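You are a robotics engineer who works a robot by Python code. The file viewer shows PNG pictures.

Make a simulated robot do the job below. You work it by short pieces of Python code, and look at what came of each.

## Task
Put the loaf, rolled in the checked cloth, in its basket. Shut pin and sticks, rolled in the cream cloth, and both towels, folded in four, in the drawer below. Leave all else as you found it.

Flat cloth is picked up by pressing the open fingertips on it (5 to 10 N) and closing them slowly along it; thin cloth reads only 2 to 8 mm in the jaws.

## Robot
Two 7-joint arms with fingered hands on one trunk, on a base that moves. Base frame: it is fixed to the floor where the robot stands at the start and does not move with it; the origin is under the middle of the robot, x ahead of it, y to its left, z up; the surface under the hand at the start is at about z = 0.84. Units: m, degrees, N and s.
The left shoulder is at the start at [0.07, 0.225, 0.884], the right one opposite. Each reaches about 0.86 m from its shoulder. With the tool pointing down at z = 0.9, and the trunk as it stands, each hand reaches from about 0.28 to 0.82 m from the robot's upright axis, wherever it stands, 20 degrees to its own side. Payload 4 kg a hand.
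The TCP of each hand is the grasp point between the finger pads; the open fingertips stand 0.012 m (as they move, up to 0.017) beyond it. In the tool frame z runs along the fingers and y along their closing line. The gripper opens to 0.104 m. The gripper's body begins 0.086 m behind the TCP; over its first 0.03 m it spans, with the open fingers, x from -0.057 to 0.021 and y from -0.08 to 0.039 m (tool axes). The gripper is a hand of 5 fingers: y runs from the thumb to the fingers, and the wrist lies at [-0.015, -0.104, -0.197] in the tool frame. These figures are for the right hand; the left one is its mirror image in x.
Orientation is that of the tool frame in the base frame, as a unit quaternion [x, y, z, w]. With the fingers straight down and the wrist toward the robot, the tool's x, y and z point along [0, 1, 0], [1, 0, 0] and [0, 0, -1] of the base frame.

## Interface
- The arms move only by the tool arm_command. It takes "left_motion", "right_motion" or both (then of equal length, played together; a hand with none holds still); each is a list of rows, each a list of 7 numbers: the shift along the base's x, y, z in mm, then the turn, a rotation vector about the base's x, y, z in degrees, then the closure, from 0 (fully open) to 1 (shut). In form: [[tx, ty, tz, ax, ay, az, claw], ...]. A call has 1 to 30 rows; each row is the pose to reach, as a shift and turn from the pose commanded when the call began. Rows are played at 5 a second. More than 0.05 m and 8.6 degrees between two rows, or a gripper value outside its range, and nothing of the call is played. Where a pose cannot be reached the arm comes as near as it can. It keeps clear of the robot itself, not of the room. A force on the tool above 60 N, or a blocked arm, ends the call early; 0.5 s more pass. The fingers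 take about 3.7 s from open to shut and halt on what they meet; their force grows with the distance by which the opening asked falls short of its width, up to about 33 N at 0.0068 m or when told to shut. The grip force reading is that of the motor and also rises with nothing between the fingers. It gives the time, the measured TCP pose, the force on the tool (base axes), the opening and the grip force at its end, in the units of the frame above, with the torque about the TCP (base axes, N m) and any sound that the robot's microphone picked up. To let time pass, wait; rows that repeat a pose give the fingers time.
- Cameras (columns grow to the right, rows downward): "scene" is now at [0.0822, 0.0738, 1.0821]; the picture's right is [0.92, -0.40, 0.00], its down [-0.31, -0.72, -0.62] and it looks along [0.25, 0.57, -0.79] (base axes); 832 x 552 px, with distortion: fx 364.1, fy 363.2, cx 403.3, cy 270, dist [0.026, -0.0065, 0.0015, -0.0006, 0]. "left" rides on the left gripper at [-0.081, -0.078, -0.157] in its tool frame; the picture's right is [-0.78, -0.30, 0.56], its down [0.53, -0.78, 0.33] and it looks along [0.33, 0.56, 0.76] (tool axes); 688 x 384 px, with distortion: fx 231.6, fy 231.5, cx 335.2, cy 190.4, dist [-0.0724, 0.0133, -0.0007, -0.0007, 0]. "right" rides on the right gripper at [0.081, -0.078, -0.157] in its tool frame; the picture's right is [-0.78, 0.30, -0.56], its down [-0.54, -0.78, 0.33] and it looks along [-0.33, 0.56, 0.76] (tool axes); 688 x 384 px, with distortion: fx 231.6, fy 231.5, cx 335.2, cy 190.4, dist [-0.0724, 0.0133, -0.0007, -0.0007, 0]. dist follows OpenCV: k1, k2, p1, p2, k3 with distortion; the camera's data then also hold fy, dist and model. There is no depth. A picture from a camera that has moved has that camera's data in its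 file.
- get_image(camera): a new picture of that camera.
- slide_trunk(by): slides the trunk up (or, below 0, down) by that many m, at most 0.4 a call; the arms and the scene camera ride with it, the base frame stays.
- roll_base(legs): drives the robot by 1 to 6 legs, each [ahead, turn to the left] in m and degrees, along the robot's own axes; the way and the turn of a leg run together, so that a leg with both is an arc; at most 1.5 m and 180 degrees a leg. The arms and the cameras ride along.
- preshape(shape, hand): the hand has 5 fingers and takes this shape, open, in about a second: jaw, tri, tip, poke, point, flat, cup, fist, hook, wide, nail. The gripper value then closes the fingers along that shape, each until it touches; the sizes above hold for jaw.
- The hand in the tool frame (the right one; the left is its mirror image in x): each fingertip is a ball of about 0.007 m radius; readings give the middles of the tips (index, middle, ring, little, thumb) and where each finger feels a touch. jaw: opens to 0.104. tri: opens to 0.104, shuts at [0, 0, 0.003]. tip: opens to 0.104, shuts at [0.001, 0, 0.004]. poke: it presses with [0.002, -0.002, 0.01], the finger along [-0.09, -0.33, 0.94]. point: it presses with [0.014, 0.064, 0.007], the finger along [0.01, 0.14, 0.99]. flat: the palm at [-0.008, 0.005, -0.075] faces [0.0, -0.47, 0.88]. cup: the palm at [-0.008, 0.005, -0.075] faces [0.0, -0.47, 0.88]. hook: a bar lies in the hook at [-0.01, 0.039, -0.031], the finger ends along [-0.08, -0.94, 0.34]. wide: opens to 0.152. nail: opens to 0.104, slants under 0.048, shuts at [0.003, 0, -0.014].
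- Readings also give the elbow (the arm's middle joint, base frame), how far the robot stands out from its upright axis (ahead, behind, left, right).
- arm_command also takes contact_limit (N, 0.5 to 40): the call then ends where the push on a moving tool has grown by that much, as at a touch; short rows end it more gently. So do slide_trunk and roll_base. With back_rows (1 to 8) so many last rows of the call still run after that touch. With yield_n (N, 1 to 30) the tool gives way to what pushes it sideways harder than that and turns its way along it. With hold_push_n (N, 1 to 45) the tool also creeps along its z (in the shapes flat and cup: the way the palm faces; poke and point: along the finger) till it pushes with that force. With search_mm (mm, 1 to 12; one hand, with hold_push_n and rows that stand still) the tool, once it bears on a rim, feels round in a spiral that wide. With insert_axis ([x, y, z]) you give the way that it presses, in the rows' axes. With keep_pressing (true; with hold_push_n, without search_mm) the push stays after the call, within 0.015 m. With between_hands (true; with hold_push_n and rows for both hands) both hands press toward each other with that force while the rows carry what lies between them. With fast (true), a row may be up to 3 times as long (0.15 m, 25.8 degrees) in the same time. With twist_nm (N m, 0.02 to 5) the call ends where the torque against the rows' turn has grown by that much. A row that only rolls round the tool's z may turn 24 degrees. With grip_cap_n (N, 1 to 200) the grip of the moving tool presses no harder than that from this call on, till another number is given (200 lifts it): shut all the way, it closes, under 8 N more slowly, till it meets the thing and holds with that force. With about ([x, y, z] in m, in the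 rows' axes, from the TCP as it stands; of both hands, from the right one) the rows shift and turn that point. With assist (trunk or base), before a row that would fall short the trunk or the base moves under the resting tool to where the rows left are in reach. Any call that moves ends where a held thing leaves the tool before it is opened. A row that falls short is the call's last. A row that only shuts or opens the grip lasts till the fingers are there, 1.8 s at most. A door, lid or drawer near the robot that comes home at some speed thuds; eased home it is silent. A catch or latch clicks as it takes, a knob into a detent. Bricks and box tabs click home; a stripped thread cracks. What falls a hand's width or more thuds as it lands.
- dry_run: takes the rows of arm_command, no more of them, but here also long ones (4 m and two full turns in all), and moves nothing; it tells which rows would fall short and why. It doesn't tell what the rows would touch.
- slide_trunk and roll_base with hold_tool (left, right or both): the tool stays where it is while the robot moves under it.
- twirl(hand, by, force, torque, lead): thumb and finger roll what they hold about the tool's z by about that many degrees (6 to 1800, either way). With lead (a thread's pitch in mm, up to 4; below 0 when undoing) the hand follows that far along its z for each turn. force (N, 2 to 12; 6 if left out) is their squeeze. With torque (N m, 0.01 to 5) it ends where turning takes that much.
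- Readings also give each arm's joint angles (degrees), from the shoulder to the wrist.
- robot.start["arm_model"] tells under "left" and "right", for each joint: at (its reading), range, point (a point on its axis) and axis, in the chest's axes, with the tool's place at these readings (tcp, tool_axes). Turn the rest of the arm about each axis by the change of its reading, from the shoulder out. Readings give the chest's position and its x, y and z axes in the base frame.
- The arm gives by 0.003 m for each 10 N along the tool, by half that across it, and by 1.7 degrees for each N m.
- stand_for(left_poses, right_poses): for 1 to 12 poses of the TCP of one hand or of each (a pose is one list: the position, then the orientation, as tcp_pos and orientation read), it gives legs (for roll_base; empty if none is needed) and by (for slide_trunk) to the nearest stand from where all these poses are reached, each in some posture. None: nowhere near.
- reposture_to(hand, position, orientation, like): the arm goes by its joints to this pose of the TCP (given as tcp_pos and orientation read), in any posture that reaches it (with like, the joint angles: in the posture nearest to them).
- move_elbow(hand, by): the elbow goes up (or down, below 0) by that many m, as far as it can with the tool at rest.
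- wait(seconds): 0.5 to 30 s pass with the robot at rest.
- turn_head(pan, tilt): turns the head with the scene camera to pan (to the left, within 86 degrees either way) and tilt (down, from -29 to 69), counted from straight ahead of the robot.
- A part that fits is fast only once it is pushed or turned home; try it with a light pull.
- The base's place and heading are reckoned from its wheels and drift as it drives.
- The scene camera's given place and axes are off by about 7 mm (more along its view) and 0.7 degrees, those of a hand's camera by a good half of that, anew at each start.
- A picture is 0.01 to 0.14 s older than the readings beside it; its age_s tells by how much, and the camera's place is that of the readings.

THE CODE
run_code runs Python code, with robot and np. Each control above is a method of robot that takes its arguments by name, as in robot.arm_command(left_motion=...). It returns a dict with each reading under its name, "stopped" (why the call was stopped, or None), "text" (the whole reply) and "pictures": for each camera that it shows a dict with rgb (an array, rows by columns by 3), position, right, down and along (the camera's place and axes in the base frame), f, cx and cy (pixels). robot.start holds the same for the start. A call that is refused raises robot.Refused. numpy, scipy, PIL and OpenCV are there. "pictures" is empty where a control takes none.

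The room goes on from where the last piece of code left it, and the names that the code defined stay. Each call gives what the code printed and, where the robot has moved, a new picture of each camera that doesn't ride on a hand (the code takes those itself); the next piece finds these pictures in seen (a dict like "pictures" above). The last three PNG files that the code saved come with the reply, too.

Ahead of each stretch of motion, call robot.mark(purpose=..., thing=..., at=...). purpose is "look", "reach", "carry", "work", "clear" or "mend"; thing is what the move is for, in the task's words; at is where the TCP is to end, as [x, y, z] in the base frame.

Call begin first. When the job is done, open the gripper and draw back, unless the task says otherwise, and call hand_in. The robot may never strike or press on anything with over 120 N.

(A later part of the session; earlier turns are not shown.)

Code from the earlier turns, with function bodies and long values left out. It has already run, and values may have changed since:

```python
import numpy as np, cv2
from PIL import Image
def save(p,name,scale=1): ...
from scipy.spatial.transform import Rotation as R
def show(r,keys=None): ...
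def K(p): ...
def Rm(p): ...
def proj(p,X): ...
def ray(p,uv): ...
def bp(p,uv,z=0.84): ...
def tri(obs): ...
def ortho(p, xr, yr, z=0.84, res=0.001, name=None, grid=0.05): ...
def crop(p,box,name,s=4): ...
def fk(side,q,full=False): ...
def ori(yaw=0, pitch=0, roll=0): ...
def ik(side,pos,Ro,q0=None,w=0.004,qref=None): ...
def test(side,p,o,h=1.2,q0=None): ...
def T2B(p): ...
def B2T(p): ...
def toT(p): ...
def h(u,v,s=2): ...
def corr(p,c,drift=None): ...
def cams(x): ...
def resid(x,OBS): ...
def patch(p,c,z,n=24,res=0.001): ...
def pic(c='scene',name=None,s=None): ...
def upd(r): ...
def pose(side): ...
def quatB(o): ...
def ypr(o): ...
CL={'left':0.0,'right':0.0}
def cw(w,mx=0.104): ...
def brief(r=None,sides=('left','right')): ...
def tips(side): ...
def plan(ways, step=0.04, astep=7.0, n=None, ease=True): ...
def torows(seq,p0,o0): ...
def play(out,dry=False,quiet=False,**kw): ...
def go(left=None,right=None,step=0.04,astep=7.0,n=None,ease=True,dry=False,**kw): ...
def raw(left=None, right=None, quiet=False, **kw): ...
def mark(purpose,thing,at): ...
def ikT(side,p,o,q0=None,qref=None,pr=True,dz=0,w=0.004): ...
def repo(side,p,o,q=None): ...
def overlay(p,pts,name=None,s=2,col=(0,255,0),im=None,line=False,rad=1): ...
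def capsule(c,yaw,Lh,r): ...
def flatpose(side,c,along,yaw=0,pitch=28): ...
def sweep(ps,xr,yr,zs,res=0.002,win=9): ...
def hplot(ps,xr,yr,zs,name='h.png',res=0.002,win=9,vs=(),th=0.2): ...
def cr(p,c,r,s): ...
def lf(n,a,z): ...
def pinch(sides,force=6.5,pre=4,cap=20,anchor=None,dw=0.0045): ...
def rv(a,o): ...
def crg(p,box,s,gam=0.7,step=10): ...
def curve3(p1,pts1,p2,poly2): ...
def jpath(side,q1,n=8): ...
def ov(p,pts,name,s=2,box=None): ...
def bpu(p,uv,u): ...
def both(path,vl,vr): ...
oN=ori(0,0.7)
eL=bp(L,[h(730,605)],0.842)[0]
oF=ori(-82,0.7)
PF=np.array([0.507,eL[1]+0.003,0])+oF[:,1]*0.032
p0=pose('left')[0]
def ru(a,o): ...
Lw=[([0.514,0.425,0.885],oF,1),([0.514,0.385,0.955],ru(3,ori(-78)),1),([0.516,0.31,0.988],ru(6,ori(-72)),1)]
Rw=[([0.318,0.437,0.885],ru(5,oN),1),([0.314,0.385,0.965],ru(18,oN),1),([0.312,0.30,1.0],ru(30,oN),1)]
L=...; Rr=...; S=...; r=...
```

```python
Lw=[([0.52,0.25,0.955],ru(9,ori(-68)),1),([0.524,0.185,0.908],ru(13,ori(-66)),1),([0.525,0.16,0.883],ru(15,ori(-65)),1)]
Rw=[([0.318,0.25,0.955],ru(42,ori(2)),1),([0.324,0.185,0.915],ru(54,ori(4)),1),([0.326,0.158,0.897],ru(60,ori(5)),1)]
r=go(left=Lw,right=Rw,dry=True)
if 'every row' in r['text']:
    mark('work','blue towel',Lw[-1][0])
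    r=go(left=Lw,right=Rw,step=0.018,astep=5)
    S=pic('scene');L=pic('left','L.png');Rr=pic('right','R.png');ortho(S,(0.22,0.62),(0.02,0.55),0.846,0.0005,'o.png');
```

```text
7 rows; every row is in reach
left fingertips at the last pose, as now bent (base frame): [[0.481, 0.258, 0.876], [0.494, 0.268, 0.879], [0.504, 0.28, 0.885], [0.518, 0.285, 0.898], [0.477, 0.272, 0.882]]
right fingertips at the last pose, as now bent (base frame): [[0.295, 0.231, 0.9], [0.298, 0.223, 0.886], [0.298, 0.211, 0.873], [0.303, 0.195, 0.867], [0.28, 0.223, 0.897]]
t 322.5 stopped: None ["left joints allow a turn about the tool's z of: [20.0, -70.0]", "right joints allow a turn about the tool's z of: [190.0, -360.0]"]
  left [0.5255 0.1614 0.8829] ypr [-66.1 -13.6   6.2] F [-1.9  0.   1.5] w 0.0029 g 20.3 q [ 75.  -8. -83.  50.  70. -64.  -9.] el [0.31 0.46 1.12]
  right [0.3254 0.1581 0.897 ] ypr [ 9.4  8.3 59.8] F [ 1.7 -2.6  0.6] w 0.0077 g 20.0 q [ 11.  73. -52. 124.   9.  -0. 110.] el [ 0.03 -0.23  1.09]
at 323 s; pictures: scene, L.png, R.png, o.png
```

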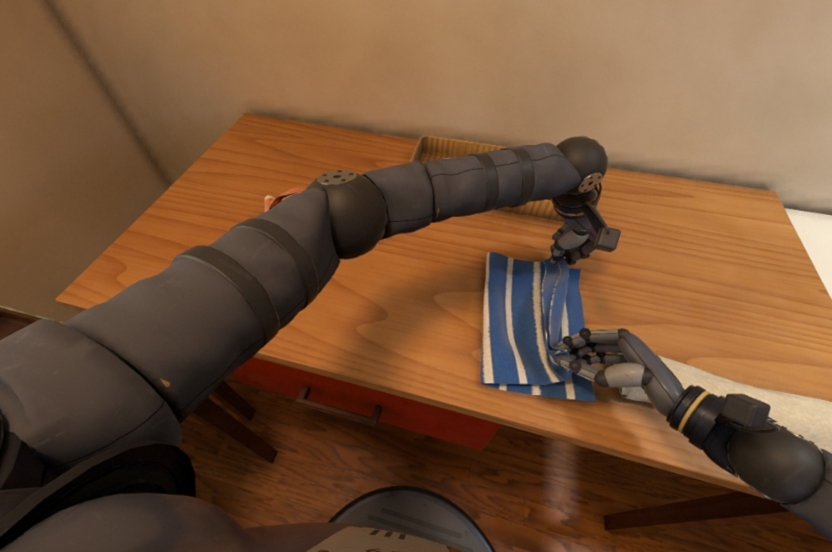

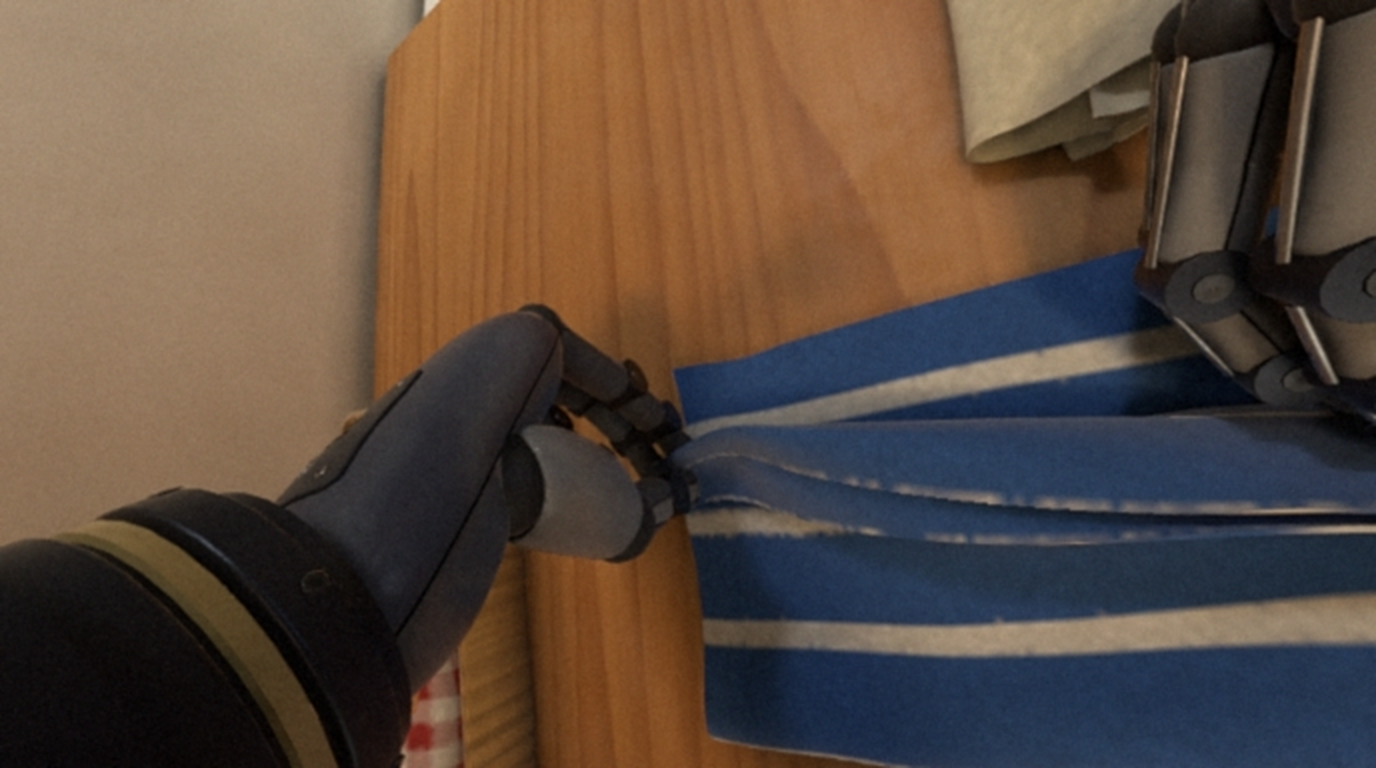

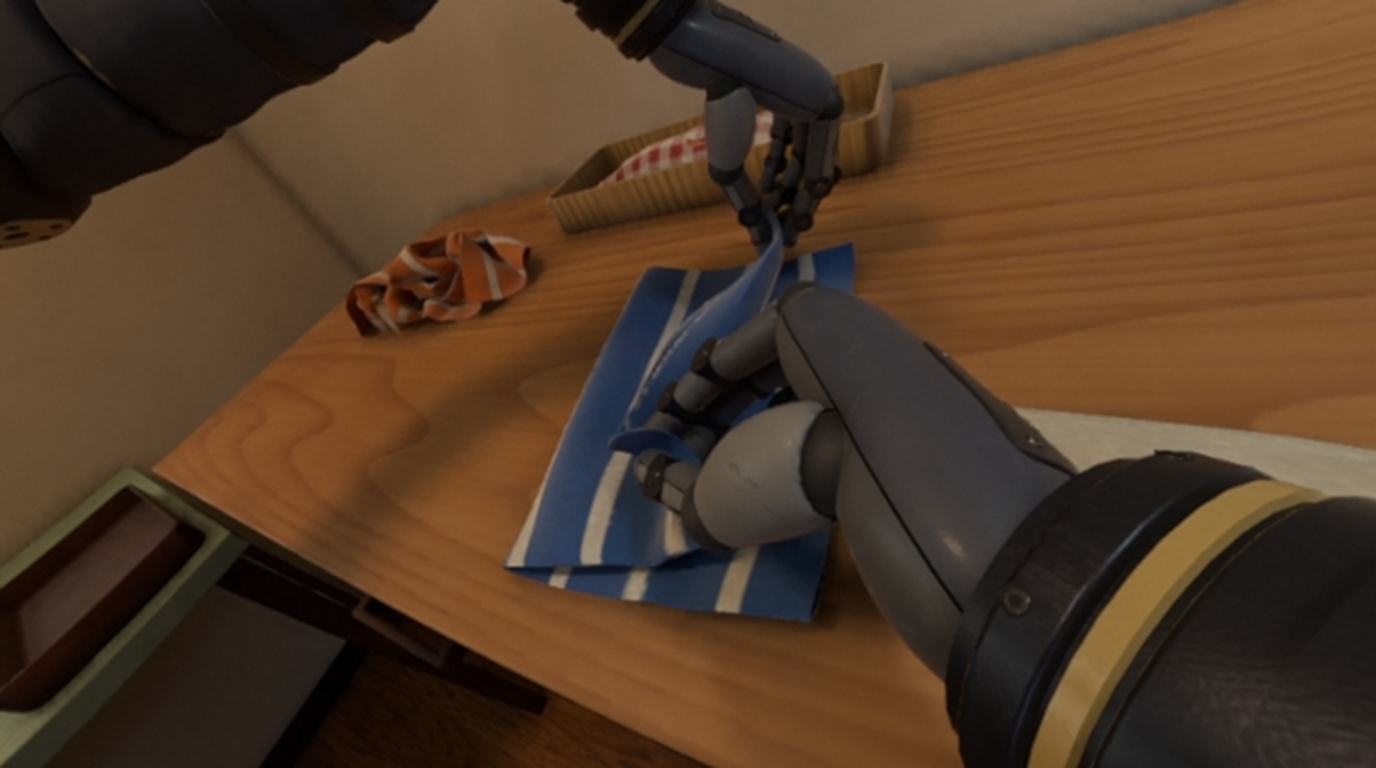

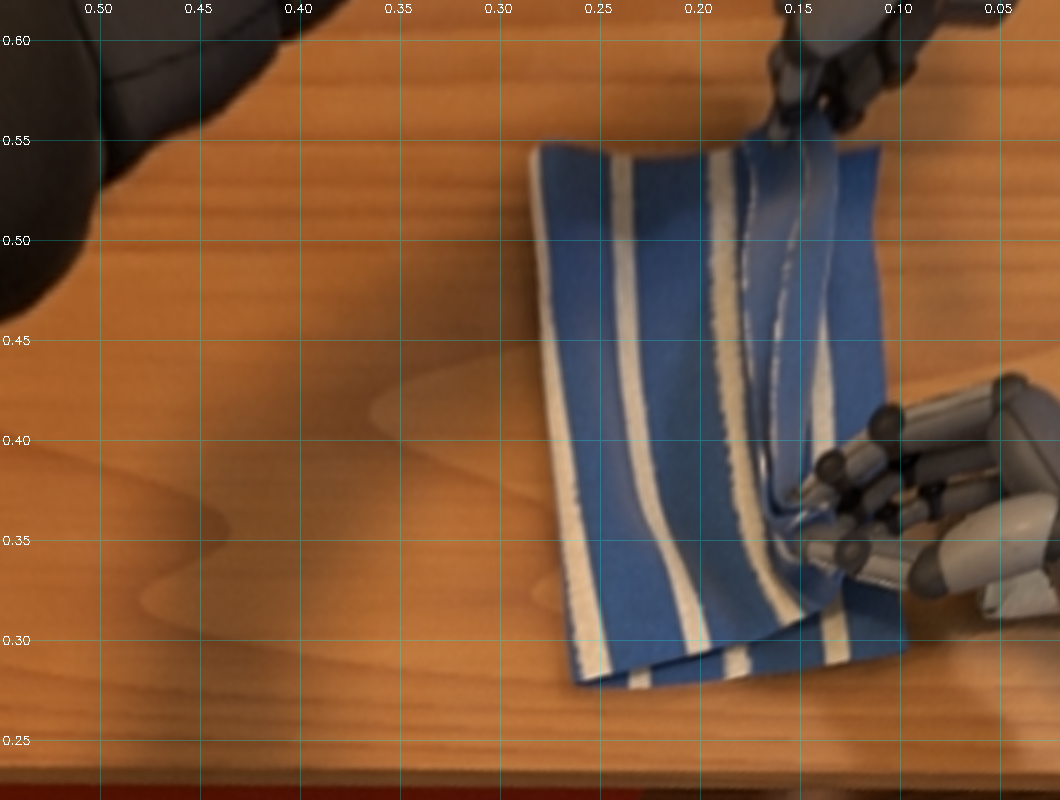

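```python
Lw=[([0.522,0.22,0.935],ru(11,ori(-67)),1),([0.518,0.30,0.972],ru(6,ori(-72)),1),([0.516,0.365,0.955],ru(3,ori(-76)),1)]
Rw=[([0.318,0.24,0.94],ru(46,ori(3)),1),([0.313,0.325,0.955],ru(28,ori(0)),1),([0.312,0.385,0.925],ru(14,ori(0)),1)]
r=go(left=Lw,right=Rw,dry=True)
if 'every row' in r['text']:
    mark('mend','blue towel',Rw[-1][0])
    r=go(left=Lw,right=Rw,step=0.022,astep=6)
    S=pic('scene');L=pic('left','L.png');Rr=pic('right','R.png');ortho(S,(0.22,0.62),(0.02,0.55),0.846,0.0005,'o.png');
```

```text
9 rows; every row is in reach
left fingertips at the last pose, as now bent (base frame): [[0.428, 0.454, 0.95], [0.442, 0.462, 0.952], [0.455, 0.472, 0.955], [0.47, 0.478, 0.967], [0.426, 0.47, 0.953]]
right fingertips at the last pose, as now bent (base frame): [[0.235, 0.45, 0.922], [0.237, 0.434, 0.919], [0.237, 0.417, 0.918], [0.242, 0.401, 0.926], [0.22, 0.443, 0.924]]
t 328.0 stopped: None ["left joints allow a turn about the tool's z of: [80.0, -210.0]", "right joints allow a turn about the tool's z of: [60.0, -80.0]"]
  left [0.5145 0.3652 0.9541] ypr [-75.8  -3.1   0.7] F [-3.6 -0.2 -0.6] w 0.0029 g 19.8 q [ 73.  31. -71.  82.  90. -67. -30.] el [0.28 0.68 1.12]
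  right [0.3128 0.3841 0.9266] ypr [ 0.2  0.6 13.7] F [ 4.9 -0.7  2.6] w 0.0077 g 19.9 q [  57.   11.  -83.  124.   22. -103.  100.] el [0.27 0.03 1.03]
at 328 s; pictures: scene, L.png, R.png, o.png
```

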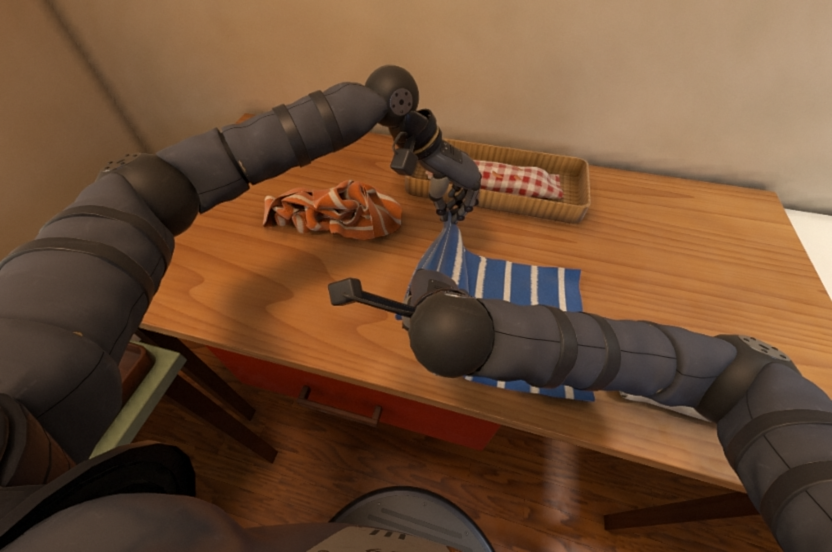

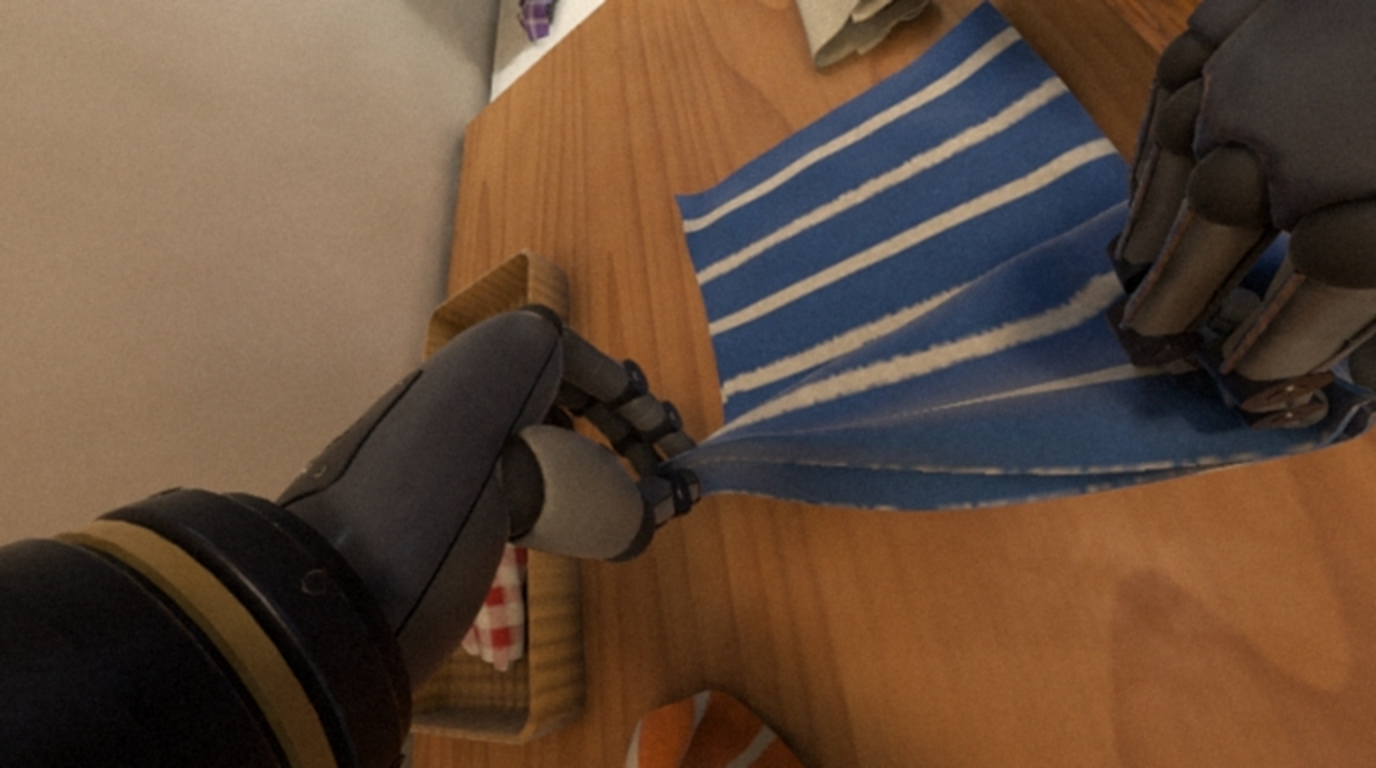

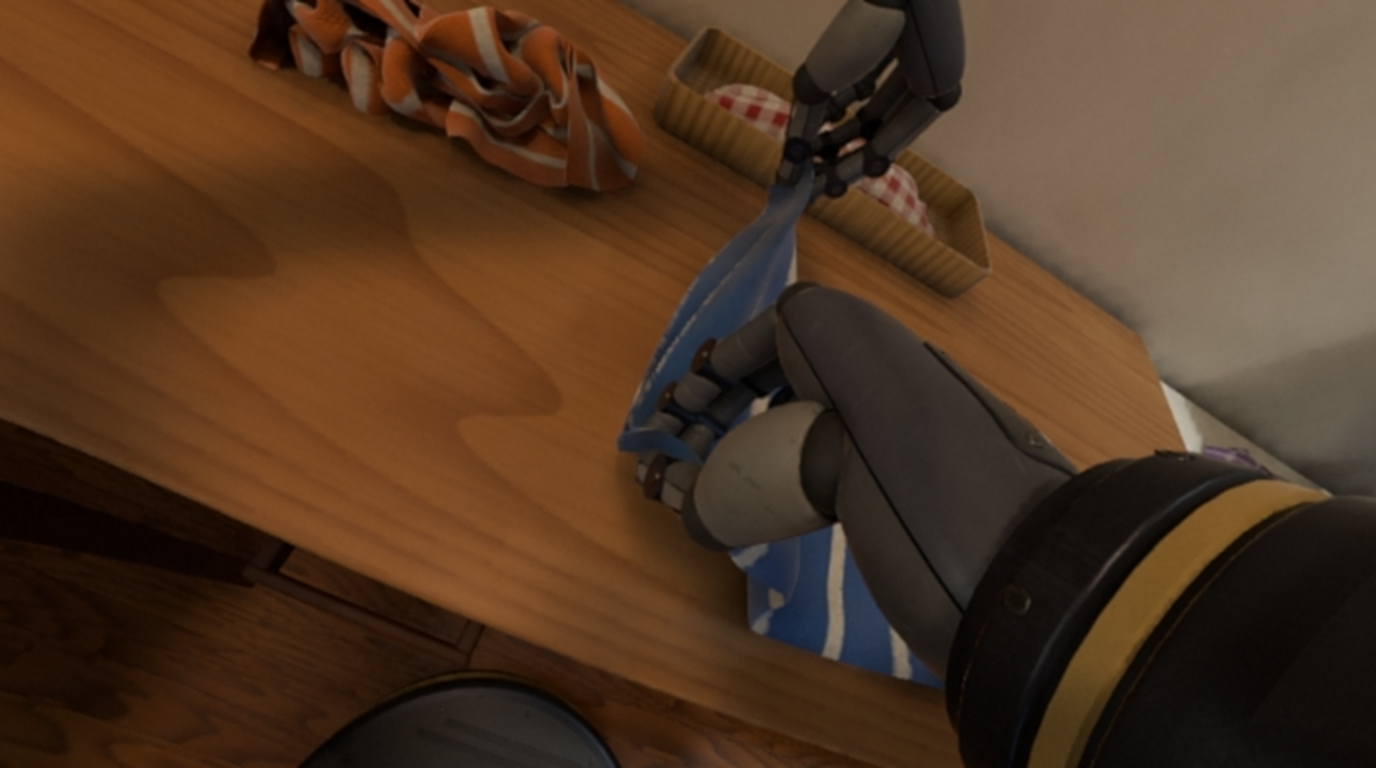

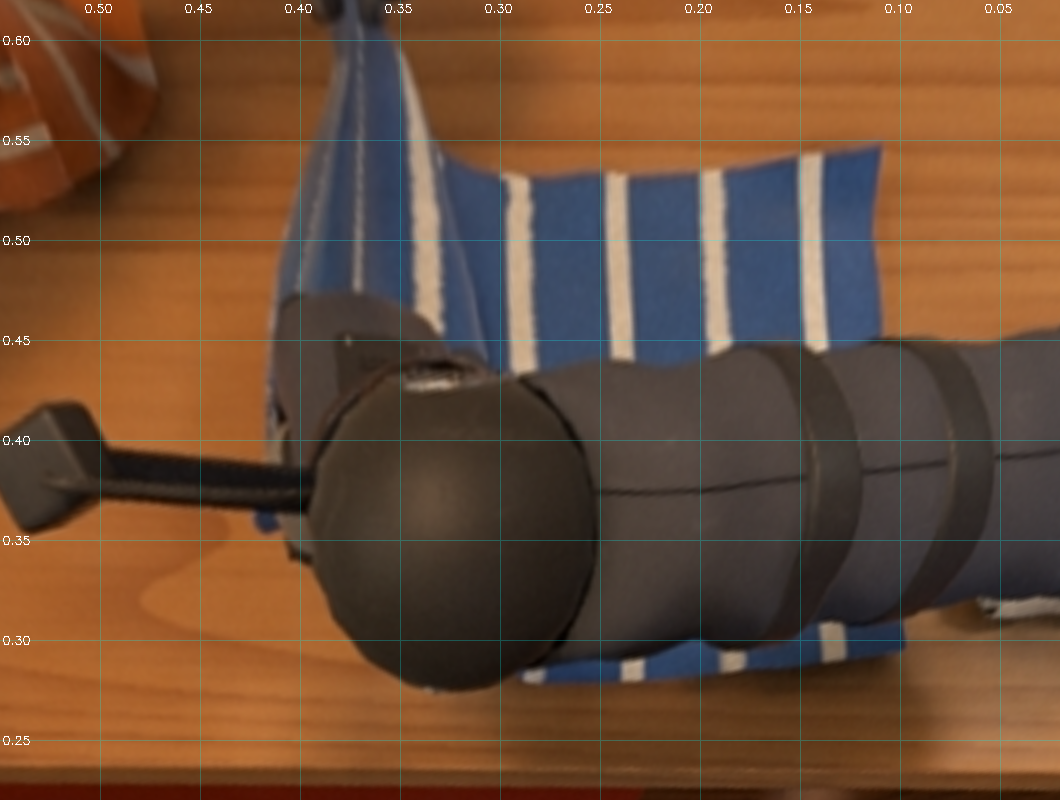

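```python
Lw=[([0.517,0.315,0.972],ru(6,ori(-73)),1),([0.52,0.26,0.962],ru(9,ori(-69)),1),([0.523,0.205,0.922],ru(13,ori(-66)),1),([0.525,0.168,0.883],ru(15,ori(-65)),1)]
Rw=[([0.313,0.335,0.948],ru(26,ori(0)),1),([0.316,0.28,0.952],ru(40,ori(2)),1),([0.319,0.225,0.928],ru(52,ori(4)),1),([0.321,0.19,0.897],ru(60,ori(5)),1)]
r=go(left=Lw,right=Rw,dry=True)
if 'every row' in r['text']:
    mark('work','blue towel',Rw[-1][0])
    r=go(left=Lw,right=Rw,step=0.02,astep=5)
    S=pic('scene');L=pic('left','L.png');Rr=pic('right','R.png');ortho(S,(0.22,0.62),(0.02,0.55),0.846,0.0005,'o.png');
```

```text
9 rows; every row is in reach
left fingertips at the last pose, as now bent (base frame): [[0.481, 0.264, 0.877], [0.493, 0.274, 0.88], [0.504, 0.286, 0.886], [0.518, 0.292, 0.899], [0.475, 0.279, 0.883]]
right fingertips at the last pose, as now bent (base frame): [[0.283, 0.262, 0.898], [0.286, 0.254, 0.885], [0.286, 0.243, 0.871], [0.292, 0.226, 0.865], [0.269, 0.254, 0.896]]
t 331.6 stopped: None ["left joints allow a turn about the tool's z of: [30.0, -70.0]", "right joints allow a turn about the tool's z of: [190.0, -360.0]"]
  left [0.5253 0.1674 0.8841] ypr [-65.8 -13.7   6.3] F [-4.9  3.6  1.4] w 0.0026 g 20.7 q [ 75.  -6. -84.  52.  71. -63.  -8.] el [0.32 0.47 1.12]
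  right [0.322  0.1905 0.8965] ypr [ 9.6  8.  59.9] F [ 3.9 -2.4  0.6] w 0.0077 g 20.3 q [ 15.  68. -56. 126.   5.  -6. 112.] el [ 0.04 -0.23  1.07]
at 332 s; pictures: scene, L.png, R.png, o.png
```

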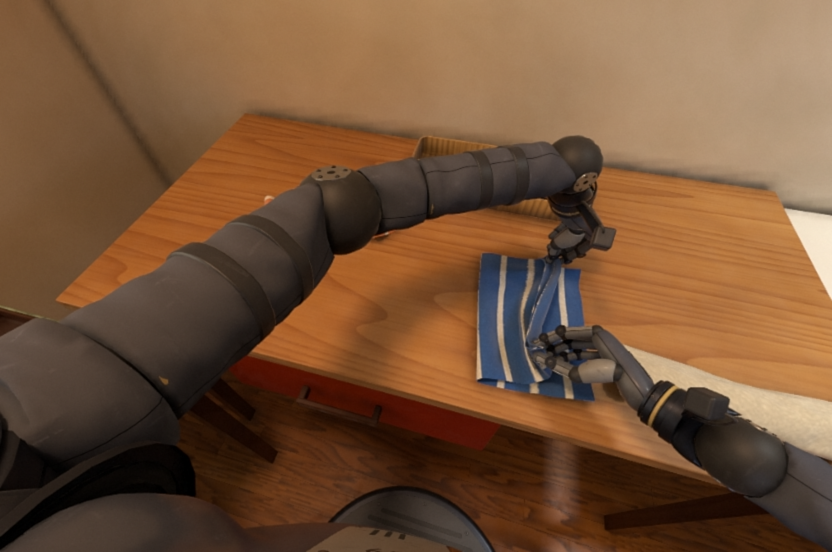

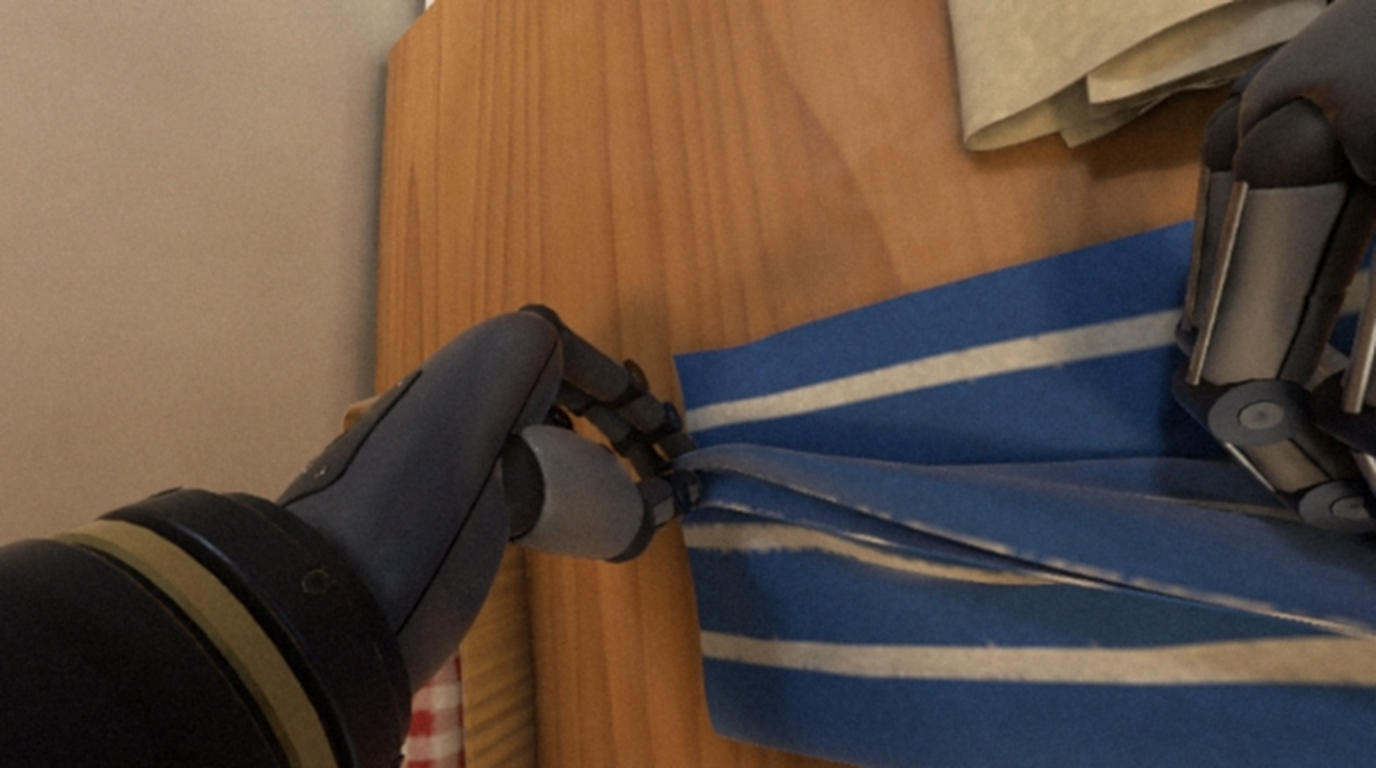

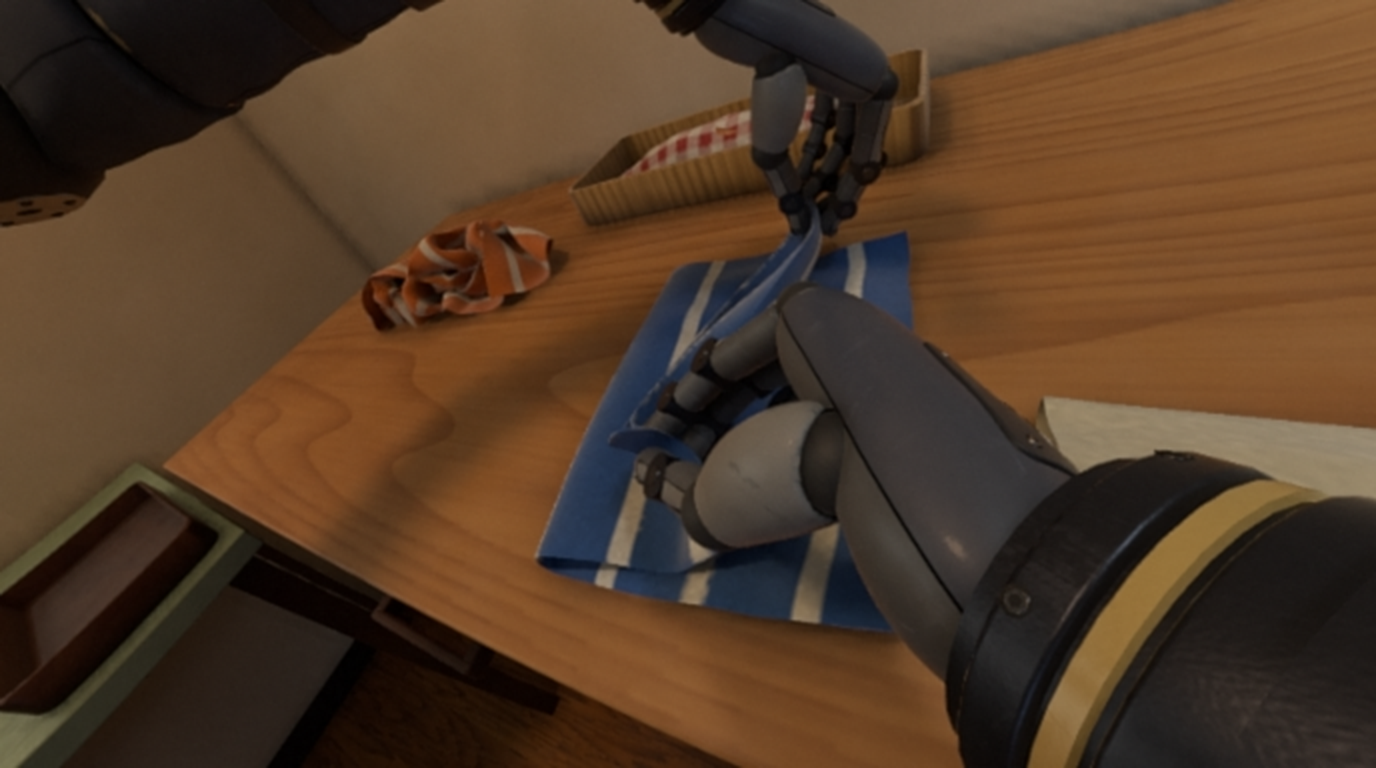

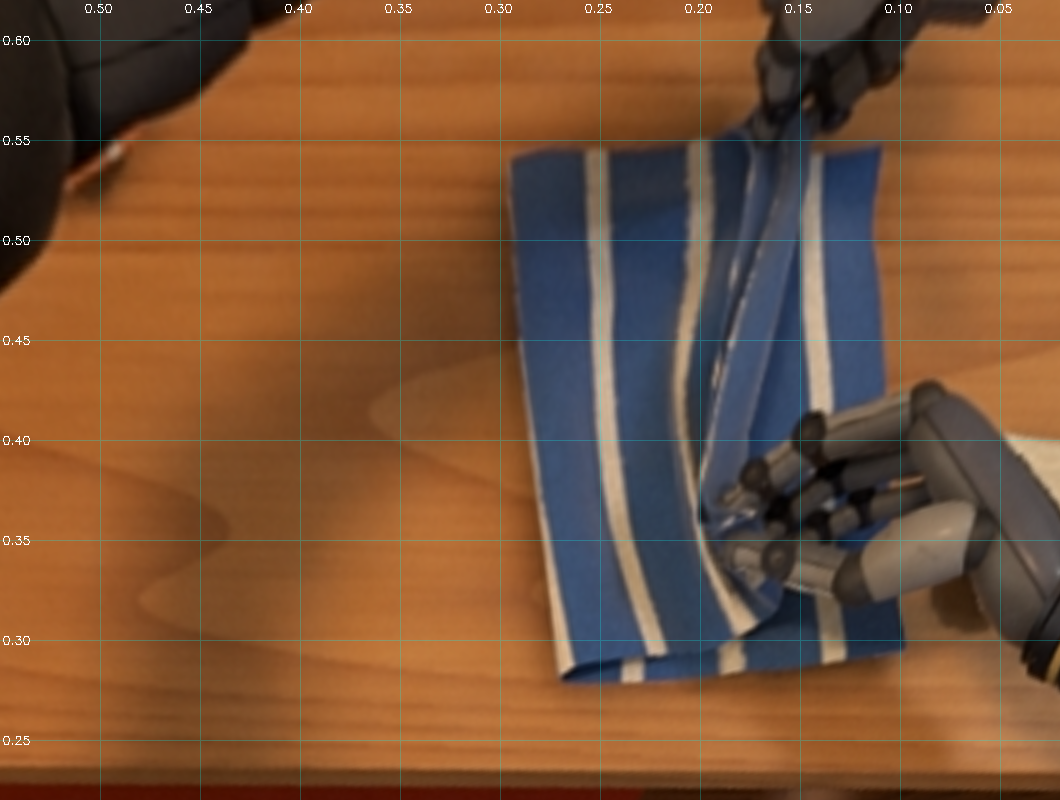

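```python
Lw=[([0.525,0.162,0.892],ru(16,ori(-63)),1),([0.525,0.158,0.892],ru(16,ori(-62)),cw(0.02)),([0.525,0.135,0.89],ru(14,ori(-58)),cw(0.03)),([0.522,0.122,0.915],ru(10,ori(-55)),cw(0.036)),([0.515,0.135,0.95],ru(5,ori(-55)),cw(0.04))]
Rw=[([0.321,0.17,0.919],ru(70,ori(5)),1),([0.321,0.165,0.921],ru(71,ori(5)),cw(0.026)),([0.321,0.13,0.93],ru(68,ori(5)),cw(0.036)),([0.32,0.09,0.95],ru(60,ori(5)),cw(0.04)),([0.32,0.07,0.975],ru(52,ori(5)),cw(0.04))]
r=go(left=Lw,right=Rw,dry=True)
if 'every row' in r['text']:
    mark('clear','blue towel',Rw[-1][0])
    r=go(left=Lw,right=Rw,step=0.016,astep=5)
    S=pic('scene');L=pic('left','L.png');Rr=pic('right','R.png');ortho(S,(0.22,0.62),(0.02,0.55),0.846,0.0005,'o.png');
```

```text
10 rows; every row is in reach
left fingertips at the last pose, as now bent (base frame): [[0.48, 0.23, 0.945], [0.49, 0.242, 0.947], [0.498, 0.256, 0.951], [0.51, 0.266, 0.964], [0.471, 0.244, 0.948]]
right fingertips at the last pose, as now bent (base frame): [[0.307, 0.145, 0.976], [0.309, 0.134, 0.964], [0.309, 0.121, 0.952], [0.316, 0.104, 0.948], [0.293, 0.136, 0.974]]
t 335.8 stopped: None ["left joints allow a turn about the tool's z of: [50.0, -70.0]", "right joints allow a turn about the tool's z of: [190.0, -360.0]"]
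  left [0.5161 0.1346 0.9495] ypr [-55.  -4.   3.] F [-0.1  0.8 -0.3] w 0.0398 g 0.0 q [ 81.  -3. -85.  64.  70. -59.  13.] el [0.33 0.49 1.15]
  right [0.3185 0.0714 0.9739] ypr [ 8.1  6.  51.9] F [ 1.5 -2.2  1.4] w 0.0394 g 0.1 q [ -9. 104. -28. 130.  45.  12.  89.] el [ 0.02 -0.25  1.27]
at 336 s; pictures: scene, L.png, R.png, o.png
```

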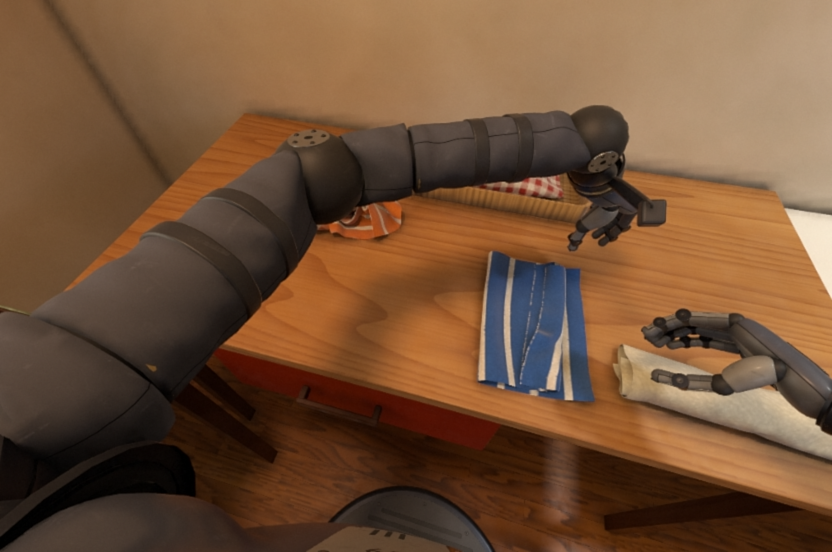

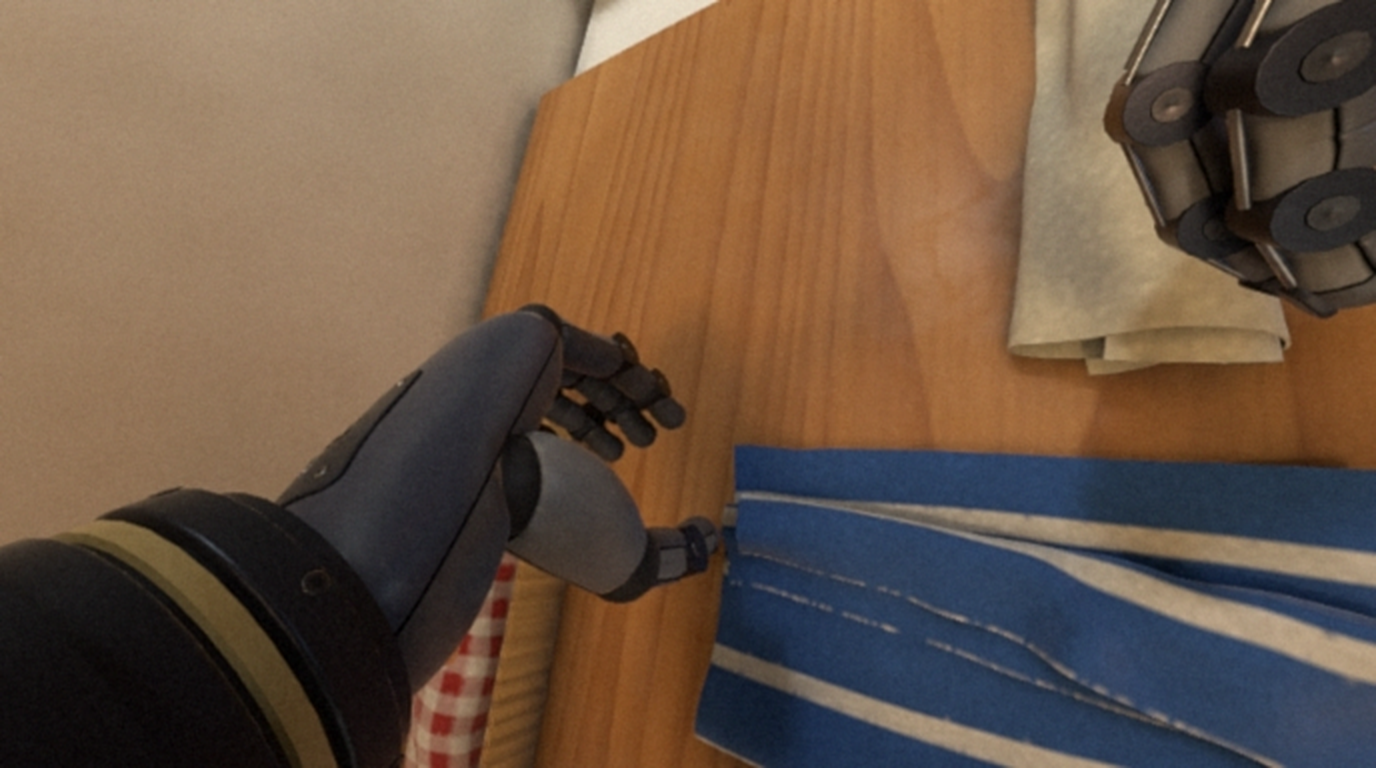

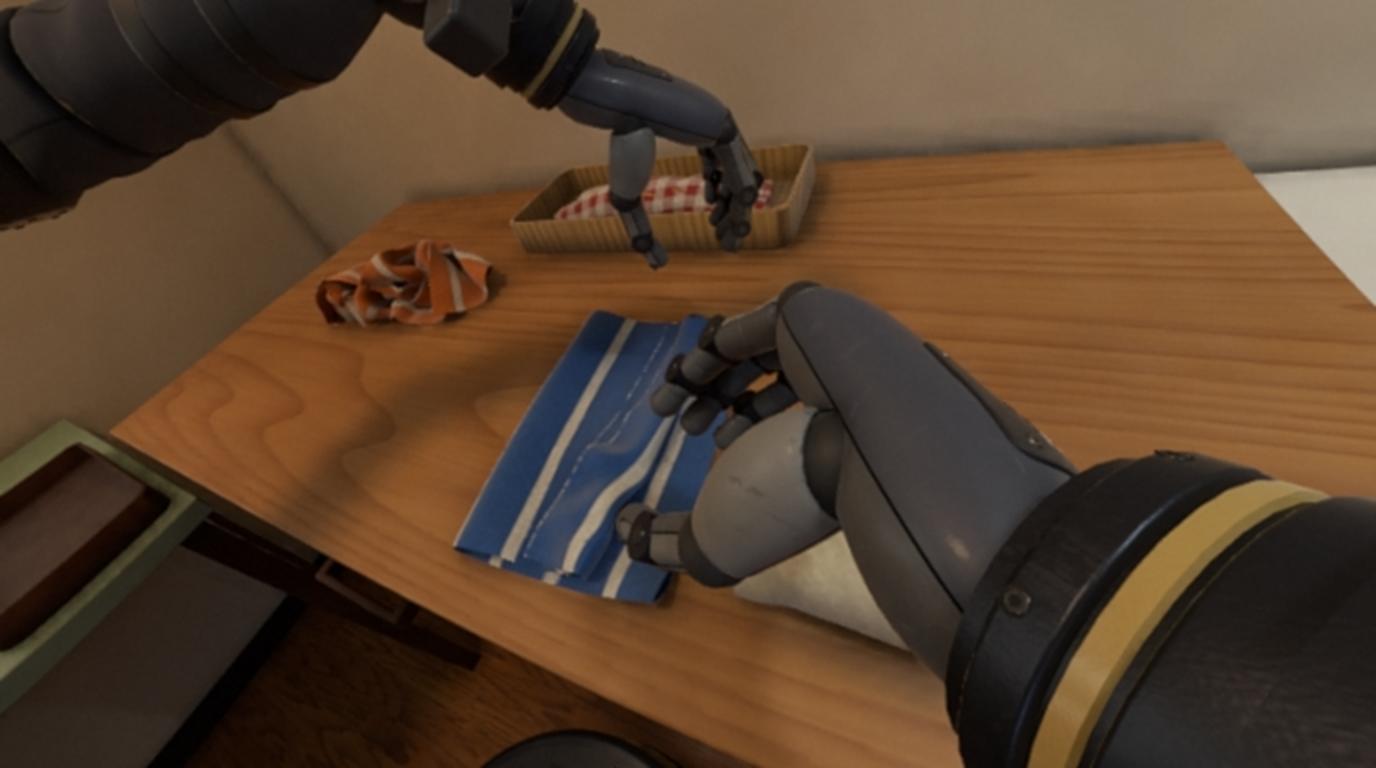

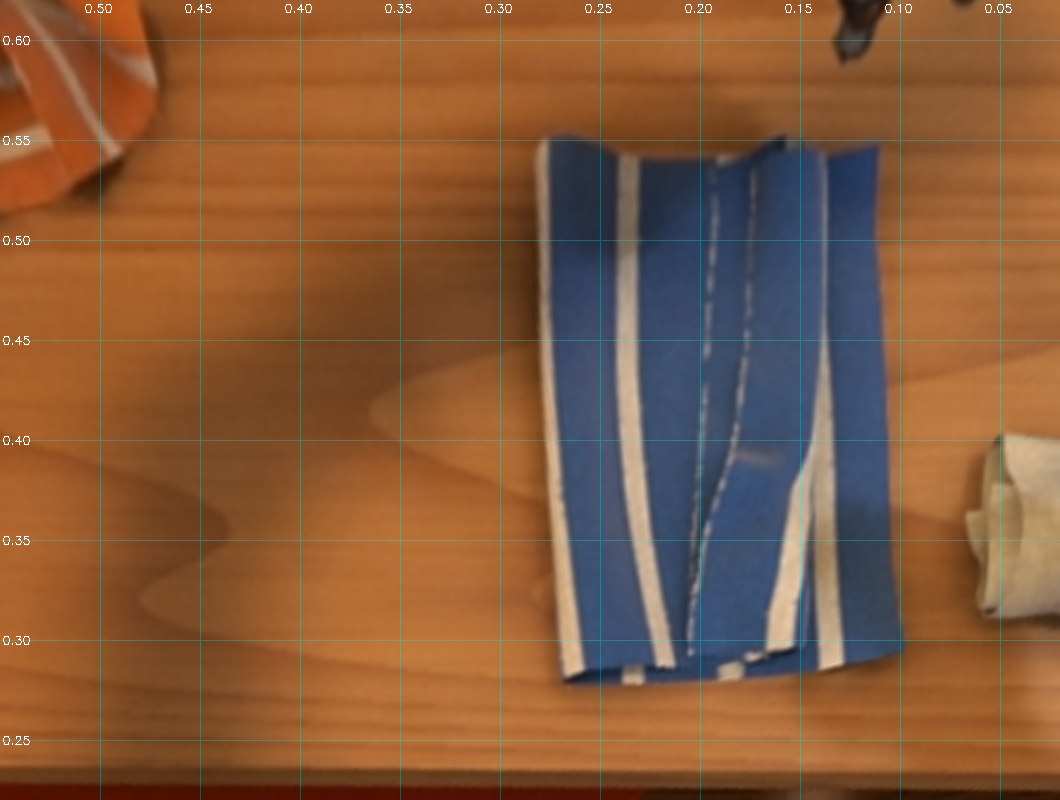

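```python
H,Q=hplot([S,L,Rr],(0.26,0.57),(0.07,0.31),np.arange(0.835,0.885,0.001),res=0.001,win=13,vs=(0.12,0.14,0.16,0.18,0.20,0.23))
for u in (0.30,0.32,0.35,0.40,0.45,0.50,0.53):
    i=int((0.57-u)/0.001);print(u,' '.join('%4s'%(('%d'%round((H[i,int((0.31-v)/0.001)]-0.84)*1000)) if Q[i,int((0.31-v)/0.001)]>0.3 else '.') for v in np.arange(0.28,0.095,-0.01)))
print('    ',' '.join('%4d'%round(v*100) for v in np.arange(0.28,0.095,-0.01)))
Image.fromarray(crg(Rr,(220,220,350,320),8,0.6)).save('a.png')
```

```text
0.3    .    .   18    .    .   13    .    .    .    .    .   16   19    9    7    8    8    .    7
0.32    .    .    .    .    .   10    7    .   15    .   22   24   24   22    7   10    .    .    .
0.35    .    .    .    .    8    7    6   36   19   19    .   24   24   20    6    5   45    3    3
0.4    .    .    .    .    7    5    5   10   10   13   13    .   19   20    1    2    3   -2   -2
0.45   19    .    .    8    8    6    6    6    6    6   11   10    .    3    7    6    .   25   26
0.5   19   20   30   10   10    7    7   14    8    8   12    .    3    .   18   40   40    1    0
0.53   21   21   25   12   12    9   10   32   32   31   14    .    .    .   31   34   23    .    .
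       28   27   26   25   24   23   22   21   20   19   18   17   16   15   14   13   12   11   10
at 336 s; pictures: h.png, a.png
```

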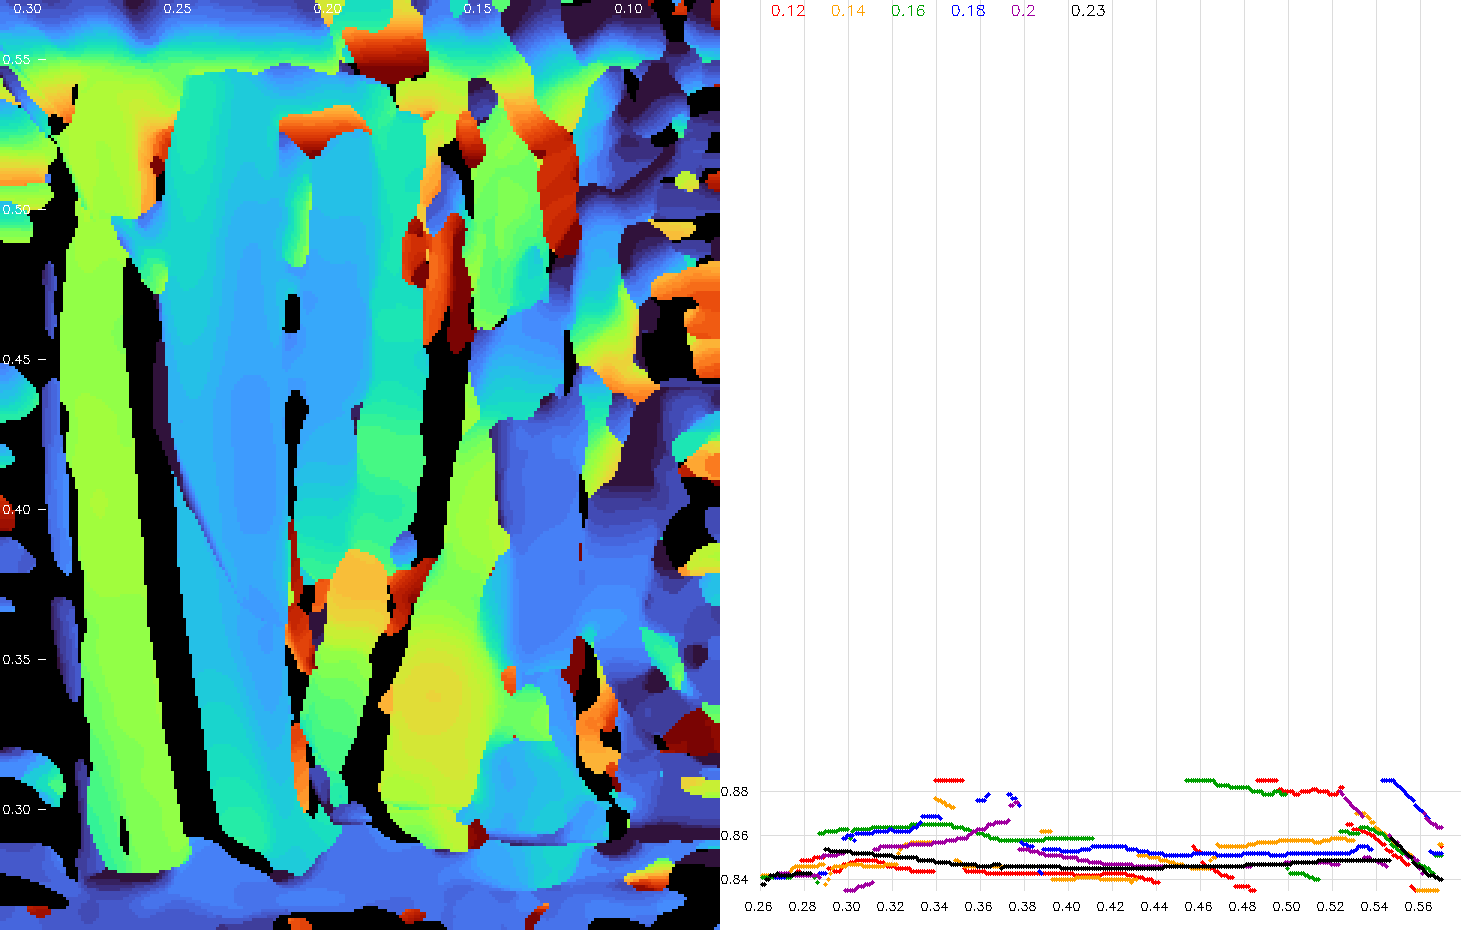

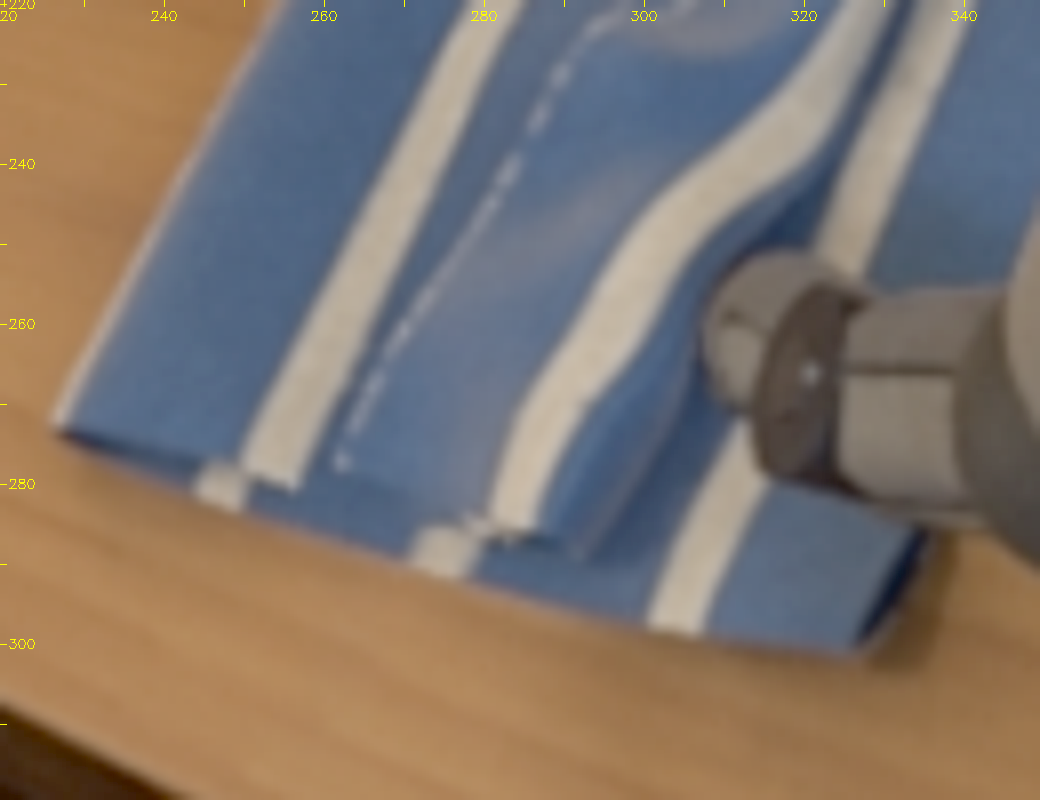

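```python
c0=cw(0.016)
oL=ori(-68,0);oR=ori(75,0)
Lw=[([0.495,0.19,0.925],ori(-62,0),cw(0.025)),([0.475,0.232,0.885],oL,c0),([0.475,0.23,0.8595],oL,c0)]
Rw=[([0.32,0.14,0.955],ori(40,0,25),cw(0.025)),([0.315,0.235,0.895],oR,c0),([0.315,0.24,0.8615],oR,c0)]
Lw2=[([0.477,0.21,0.8585],oL,c0),([0.48,0.13,0.8585],oL,c0),([0.48,0.105,0.862],ori(-64,0),c0),([0.478,0.092,0.89],ori(-60,0),c0),([0.47,0.11,0.93],ori(-58,0),c0)]
Rw2=[([0.315,0.22,0.860],oR,c0),([0.318,0.135,0.860],oR,c0),([0.319,0.105,0.864],oR,c0),([0.319,0.092,0.90],oR,c0),([0.319,0.08,0.94],oR,c0)]
r=go(left=Lw+Lw2,right=Rw+Rw2,dry=True)
```

```text
23 rows; right hand would fall short: row 16, 17 (row 16: joint 1, 2 at its end (1 is at the shoulder); short by 0.034 m and 0.0 degrees; another posture of the arm reaches the last pose; with assist the robot looks for a place from which the rows are in reach)
left fingertips at the last pose, as now bent (base frame): [[0.451, 0.182, 0.926], [0.463, 0.194, 0.926], [0.476, 0.206, 0.93], [0.487, 0.214, 0.942], [0.417, 0.226, 0.927]]
right fingertips at the last pose, as now bent (base frame): [[0.291, 0.171, 0.936], [0.308, 0.171, 0.936], [0.325, 0.17, 0.94], [0.339, 0.171, 0.952], [0.294, 0.116, 0.936]]
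at 336 s; pictures: scene
```

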